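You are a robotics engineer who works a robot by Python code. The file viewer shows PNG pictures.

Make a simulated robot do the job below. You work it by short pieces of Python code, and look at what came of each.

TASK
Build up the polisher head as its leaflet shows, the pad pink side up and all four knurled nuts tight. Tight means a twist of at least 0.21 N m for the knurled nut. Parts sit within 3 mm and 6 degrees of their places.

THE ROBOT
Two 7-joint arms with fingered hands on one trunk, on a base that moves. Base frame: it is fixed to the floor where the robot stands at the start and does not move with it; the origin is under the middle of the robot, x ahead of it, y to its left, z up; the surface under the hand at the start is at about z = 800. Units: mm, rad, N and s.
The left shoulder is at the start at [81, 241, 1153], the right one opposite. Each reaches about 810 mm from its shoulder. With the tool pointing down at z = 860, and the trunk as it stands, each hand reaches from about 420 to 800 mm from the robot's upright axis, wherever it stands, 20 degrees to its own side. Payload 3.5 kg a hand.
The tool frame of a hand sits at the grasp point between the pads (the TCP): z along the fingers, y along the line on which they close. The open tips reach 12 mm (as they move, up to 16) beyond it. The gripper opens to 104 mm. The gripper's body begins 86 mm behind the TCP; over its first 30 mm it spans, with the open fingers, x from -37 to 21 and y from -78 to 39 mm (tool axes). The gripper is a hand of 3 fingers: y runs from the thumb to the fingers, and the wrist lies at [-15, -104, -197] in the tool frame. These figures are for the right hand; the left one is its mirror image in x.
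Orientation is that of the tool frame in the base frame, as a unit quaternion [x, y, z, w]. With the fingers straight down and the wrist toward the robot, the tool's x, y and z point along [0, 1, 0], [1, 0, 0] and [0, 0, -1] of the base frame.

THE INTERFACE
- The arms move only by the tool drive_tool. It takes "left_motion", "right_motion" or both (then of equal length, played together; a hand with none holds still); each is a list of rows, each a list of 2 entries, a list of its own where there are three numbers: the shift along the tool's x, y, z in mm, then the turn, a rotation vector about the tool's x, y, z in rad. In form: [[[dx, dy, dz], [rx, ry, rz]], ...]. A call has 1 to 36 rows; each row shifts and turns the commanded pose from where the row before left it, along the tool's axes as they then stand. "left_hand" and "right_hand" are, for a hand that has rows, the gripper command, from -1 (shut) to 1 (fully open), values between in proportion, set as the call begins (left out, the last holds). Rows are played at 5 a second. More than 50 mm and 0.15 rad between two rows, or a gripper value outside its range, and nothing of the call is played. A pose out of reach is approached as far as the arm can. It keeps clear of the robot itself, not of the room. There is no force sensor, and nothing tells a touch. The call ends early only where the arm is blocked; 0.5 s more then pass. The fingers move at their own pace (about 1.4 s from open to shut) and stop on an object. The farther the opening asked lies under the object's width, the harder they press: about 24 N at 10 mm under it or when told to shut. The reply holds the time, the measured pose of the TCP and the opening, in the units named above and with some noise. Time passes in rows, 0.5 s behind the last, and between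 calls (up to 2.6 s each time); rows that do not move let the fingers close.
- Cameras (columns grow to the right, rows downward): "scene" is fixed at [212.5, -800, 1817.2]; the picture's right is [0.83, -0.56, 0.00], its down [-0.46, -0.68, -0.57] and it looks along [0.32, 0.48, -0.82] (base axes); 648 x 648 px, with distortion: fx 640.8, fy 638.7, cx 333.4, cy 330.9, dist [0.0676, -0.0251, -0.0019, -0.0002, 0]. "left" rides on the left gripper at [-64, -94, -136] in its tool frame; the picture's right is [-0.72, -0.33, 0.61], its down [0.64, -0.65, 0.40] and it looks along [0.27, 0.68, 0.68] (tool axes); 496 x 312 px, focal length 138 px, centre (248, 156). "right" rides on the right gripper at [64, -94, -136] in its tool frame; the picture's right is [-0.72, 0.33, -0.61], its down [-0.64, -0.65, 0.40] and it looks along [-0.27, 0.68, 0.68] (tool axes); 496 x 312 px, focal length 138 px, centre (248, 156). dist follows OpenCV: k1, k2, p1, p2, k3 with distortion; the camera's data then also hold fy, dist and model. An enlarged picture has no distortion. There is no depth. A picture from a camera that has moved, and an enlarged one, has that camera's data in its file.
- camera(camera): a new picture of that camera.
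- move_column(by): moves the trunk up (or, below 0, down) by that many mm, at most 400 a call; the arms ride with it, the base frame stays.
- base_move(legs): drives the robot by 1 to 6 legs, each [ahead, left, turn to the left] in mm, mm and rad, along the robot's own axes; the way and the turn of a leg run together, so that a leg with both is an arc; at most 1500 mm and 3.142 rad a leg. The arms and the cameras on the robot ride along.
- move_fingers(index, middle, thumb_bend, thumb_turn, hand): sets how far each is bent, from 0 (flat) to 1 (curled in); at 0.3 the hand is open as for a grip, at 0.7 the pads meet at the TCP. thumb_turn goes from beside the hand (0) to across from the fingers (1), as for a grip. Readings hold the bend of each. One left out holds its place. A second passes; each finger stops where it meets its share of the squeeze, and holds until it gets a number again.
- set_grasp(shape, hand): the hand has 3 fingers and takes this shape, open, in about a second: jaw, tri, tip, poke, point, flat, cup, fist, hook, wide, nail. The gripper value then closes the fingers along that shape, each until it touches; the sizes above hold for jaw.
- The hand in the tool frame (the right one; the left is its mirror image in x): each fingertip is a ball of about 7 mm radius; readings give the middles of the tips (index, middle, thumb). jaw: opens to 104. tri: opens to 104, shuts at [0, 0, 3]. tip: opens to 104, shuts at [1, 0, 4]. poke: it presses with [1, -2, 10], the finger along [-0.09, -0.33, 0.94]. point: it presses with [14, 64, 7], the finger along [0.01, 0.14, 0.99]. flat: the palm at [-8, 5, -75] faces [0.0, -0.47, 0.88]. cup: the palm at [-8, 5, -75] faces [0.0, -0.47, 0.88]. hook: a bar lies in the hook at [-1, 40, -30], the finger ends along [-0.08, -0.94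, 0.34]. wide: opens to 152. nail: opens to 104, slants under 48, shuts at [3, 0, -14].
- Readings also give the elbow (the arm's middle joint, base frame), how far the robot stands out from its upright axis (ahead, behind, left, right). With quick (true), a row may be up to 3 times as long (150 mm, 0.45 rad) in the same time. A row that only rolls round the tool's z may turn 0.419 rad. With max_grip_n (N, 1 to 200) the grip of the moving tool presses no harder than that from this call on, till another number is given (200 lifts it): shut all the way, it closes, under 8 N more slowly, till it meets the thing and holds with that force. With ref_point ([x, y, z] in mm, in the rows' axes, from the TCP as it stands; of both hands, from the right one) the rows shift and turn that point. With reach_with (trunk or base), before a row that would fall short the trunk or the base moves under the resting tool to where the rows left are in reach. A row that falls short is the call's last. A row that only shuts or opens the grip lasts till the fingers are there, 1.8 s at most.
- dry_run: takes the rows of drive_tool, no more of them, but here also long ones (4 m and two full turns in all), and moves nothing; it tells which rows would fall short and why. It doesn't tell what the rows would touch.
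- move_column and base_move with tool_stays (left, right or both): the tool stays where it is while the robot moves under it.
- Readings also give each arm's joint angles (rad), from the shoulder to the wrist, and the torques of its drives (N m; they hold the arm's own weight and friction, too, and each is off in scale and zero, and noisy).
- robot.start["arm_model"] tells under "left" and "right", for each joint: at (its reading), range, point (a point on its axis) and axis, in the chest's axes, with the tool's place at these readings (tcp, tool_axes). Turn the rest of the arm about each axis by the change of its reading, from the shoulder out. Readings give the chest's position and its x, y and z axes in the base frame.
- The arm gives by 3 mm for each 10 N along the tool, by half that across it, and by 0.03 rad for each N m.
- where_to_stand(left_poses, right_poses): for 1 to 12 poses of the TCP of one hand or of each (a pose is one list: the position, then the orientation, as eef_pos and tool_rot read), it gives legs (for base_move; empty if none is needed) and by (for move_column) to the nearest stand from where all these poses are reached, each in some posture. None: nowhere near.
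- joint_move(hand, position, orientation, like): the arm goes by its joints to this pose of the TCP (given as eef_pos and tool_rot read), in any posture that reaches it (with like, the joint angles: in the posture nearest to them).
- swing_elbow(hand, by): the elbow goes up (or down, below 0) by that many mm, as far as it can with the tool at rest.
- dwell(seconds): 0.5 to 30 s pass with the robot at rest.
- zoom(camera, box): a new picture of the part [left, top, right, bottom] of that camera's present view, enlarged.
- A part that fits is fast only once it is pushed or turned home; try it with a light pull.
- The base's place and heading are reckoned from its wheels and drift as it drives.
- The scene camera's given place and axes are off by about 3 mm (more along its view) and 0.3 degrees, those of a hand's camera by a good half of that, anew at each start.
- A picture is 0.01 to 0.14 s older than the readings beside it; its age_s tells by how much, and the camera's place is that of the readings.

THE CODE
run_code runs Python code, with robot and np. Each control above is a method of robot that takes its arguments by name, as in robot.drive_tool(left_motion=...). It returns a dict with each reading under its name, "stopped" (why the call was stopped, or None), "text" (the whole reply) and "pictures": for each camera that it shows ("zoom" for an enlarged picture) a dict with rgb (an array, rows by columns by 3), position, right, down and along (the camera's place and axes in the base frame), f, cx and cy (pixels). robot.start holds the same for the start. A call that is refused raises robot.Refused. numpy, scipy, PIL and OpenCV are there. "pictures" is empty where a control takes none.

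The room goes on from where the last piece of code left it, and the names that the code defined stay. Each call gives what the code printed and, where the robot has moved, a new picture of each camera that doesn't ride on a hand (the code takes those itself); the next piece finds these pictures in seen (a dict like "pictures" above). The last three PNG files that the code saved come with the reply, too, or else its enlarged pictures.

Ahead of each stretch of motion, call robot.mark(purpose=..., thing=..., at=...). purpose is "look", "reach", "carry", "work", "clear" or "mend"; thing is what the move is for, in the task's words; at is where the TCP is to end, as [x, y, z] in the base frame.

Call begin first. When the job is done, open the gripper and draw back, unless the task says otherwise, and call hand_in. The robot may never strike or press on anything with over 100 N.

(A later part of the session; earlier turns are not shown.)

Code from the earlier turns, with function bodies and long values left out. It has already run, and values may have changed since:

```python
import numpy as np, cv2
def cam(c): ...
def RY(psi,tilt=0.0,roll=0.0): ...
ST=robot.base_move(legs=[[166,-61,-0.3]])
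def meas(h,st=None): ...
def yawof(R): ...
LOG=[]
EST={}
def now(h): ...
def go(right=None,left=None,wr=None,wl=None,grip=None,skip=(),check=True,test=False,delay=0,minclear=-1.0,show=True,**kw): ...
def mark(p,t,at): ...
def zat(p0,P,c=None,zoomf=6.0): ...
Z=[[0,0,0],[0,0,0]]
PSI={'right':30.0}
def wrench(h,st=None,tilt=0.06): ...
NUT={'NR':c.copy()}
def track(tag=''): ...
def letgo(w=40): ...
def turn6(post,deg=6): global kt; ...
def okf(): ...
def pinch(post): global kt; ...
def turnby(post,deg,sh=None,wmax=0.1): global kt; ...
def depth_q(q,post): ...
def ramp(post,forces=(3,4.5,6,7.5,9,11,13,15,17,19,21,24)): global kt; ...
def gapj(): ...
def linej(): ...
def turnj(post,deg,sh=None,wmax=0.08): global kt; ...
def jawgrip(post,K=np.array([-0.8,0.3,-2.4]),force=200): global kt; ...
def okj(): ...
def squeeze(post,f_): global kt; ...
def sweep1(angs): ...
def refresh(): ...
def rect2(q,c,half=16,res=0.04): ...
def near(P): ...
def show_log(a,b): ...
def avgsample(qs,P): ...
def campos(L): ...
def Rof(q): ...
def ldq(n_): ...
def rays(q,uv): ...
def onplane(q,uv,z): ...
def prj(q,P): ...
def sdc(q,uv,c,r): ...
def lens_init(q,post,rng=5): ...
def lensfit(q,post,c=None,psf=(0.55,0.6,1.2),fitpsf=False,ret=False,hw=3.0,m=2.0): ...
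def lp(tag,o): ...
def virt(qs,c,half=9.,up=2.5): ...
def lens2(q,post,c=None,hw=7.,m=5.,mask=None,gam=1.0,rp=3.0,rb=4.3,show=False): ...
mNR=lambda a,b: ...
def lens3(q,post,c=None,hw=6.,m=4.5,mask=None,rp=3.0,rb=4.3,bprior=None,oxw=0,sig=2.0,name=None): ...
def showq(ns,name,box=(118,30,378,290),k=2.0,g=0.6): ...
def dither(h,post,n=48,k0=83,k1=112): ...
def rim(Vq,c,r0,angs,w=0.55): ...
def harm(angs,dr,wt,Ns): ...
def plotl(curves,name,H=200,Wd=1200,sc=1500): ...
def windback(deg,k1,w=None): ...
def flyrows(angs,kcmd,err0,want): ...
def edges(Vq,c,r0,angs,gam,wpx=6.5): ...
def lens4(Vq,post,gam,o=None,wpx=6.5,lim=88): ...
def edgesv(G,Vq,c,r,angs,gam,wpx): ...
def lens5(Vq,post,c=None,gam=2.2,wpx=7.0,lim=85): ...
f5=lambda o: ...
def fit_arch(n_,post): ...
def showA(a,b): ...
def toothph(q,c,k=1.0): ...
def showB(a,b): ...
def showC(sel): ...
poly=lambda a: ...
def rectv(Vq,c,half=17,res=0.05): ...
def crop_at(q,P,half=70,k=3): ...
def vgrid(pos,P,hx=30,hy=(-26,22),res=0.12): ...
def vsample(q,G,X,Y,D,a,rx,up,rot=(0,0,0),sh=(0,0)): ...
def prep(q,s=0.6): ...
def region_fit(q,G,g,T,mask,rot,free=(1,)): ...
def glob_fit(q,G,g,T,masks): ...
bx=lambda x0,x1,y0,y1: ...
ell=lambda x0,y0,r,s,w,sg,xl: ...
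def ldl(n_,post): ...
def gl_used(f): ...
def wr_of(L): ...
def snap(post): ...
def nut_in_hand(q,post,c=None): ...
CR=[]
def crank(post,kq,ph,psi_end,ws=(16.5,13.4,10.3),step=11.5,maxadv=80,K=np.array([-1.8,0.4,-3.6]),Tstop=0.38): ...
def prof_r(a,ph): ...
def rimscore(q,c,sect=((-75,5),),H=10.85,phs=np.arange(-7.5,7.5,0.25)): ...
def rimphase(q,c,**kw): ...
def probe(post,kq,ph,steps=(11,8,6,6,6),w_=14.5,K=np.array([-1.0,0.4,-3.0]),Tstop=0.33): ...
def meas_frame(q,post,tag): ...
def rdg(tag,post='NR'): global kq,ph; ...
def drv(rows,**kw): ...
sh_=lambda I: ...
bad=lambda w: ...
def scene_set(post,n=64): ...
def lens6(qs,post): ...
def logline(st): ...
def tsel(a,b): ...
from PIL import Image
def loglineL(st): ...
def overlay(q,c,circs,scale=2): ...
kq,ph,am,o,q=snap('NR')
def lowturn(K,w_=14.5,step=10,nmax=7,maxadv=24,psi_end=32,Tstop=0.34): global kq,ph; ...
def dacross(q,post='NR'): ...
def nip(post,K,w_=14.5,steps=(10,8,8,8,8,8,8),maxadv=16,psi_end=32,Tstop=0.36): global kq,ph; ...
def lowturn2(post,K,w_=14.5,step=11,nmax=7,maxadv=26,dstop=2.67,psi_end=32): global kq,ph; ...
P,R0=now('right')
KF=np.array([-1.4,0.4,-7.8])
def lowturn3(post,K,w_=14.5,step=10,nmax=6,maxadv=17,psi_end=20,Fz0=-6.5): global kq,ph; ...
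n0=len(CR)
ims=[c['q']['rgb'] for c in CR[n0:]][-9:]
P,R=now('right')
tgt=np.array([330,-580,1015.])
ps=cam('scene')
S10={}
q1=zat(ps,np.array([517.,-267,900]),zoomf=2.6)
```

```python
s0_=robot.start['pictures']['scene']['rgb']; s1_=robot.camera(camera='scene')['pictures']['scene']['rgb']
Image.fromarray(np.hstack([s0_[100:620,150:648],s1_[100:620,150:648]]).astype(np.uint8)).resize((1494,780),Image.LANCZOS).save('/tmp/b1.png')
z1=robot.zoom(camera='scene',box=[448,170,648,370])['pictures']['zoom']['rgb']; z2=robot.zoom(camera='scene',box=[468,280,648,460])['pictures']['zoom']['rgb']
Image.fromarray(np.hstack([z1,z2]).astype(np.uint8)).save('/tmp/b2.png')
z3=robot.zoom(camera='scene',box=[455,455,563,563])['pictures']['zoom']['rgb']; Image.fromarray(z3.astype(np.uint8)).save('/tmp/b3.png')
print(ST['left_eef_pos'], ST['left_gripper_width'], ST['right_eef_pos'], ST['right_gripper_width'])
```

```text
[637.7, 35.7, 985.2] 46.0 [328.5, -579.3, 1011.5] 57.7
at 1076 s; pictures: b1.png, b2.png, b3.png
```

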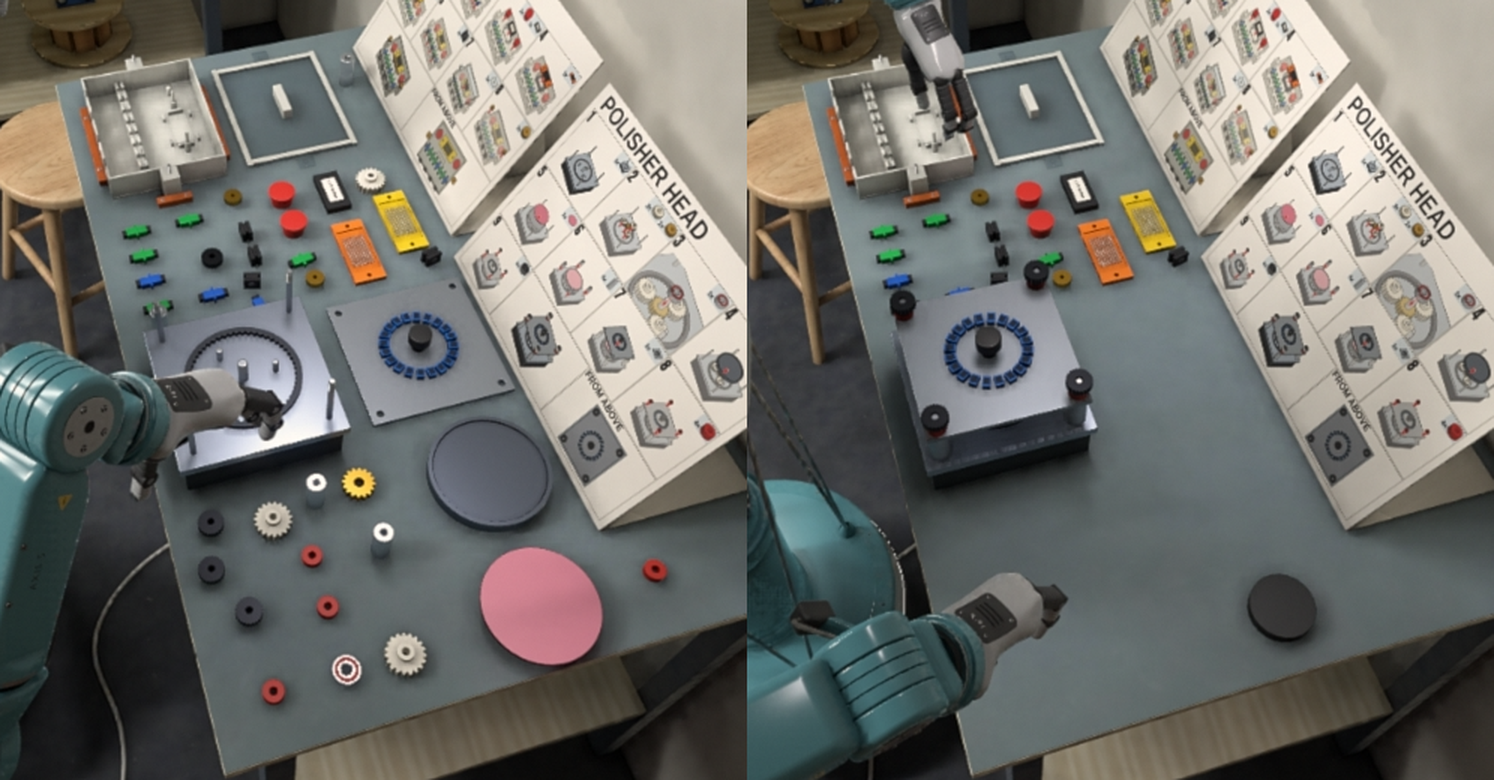

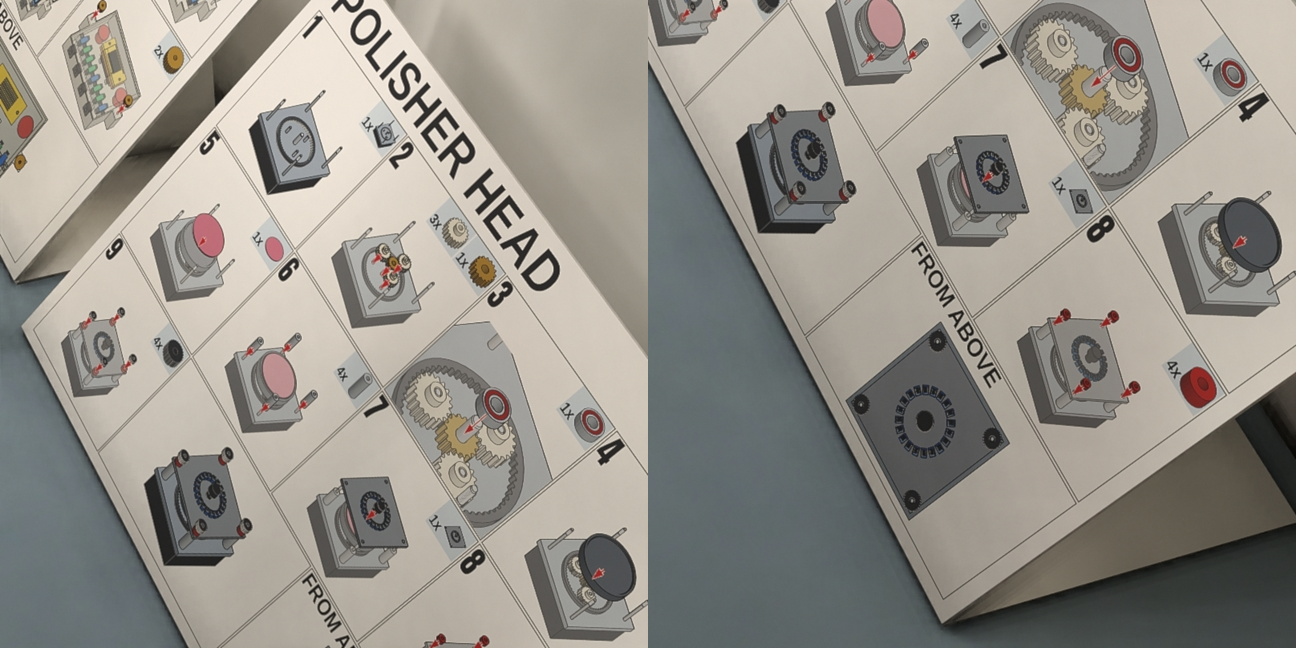

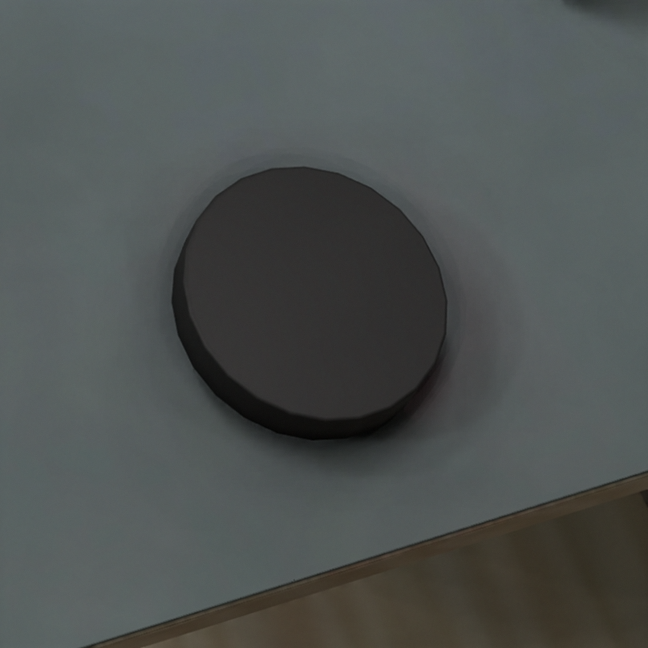

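Request:
hand_in()

```text
Handed in.
```

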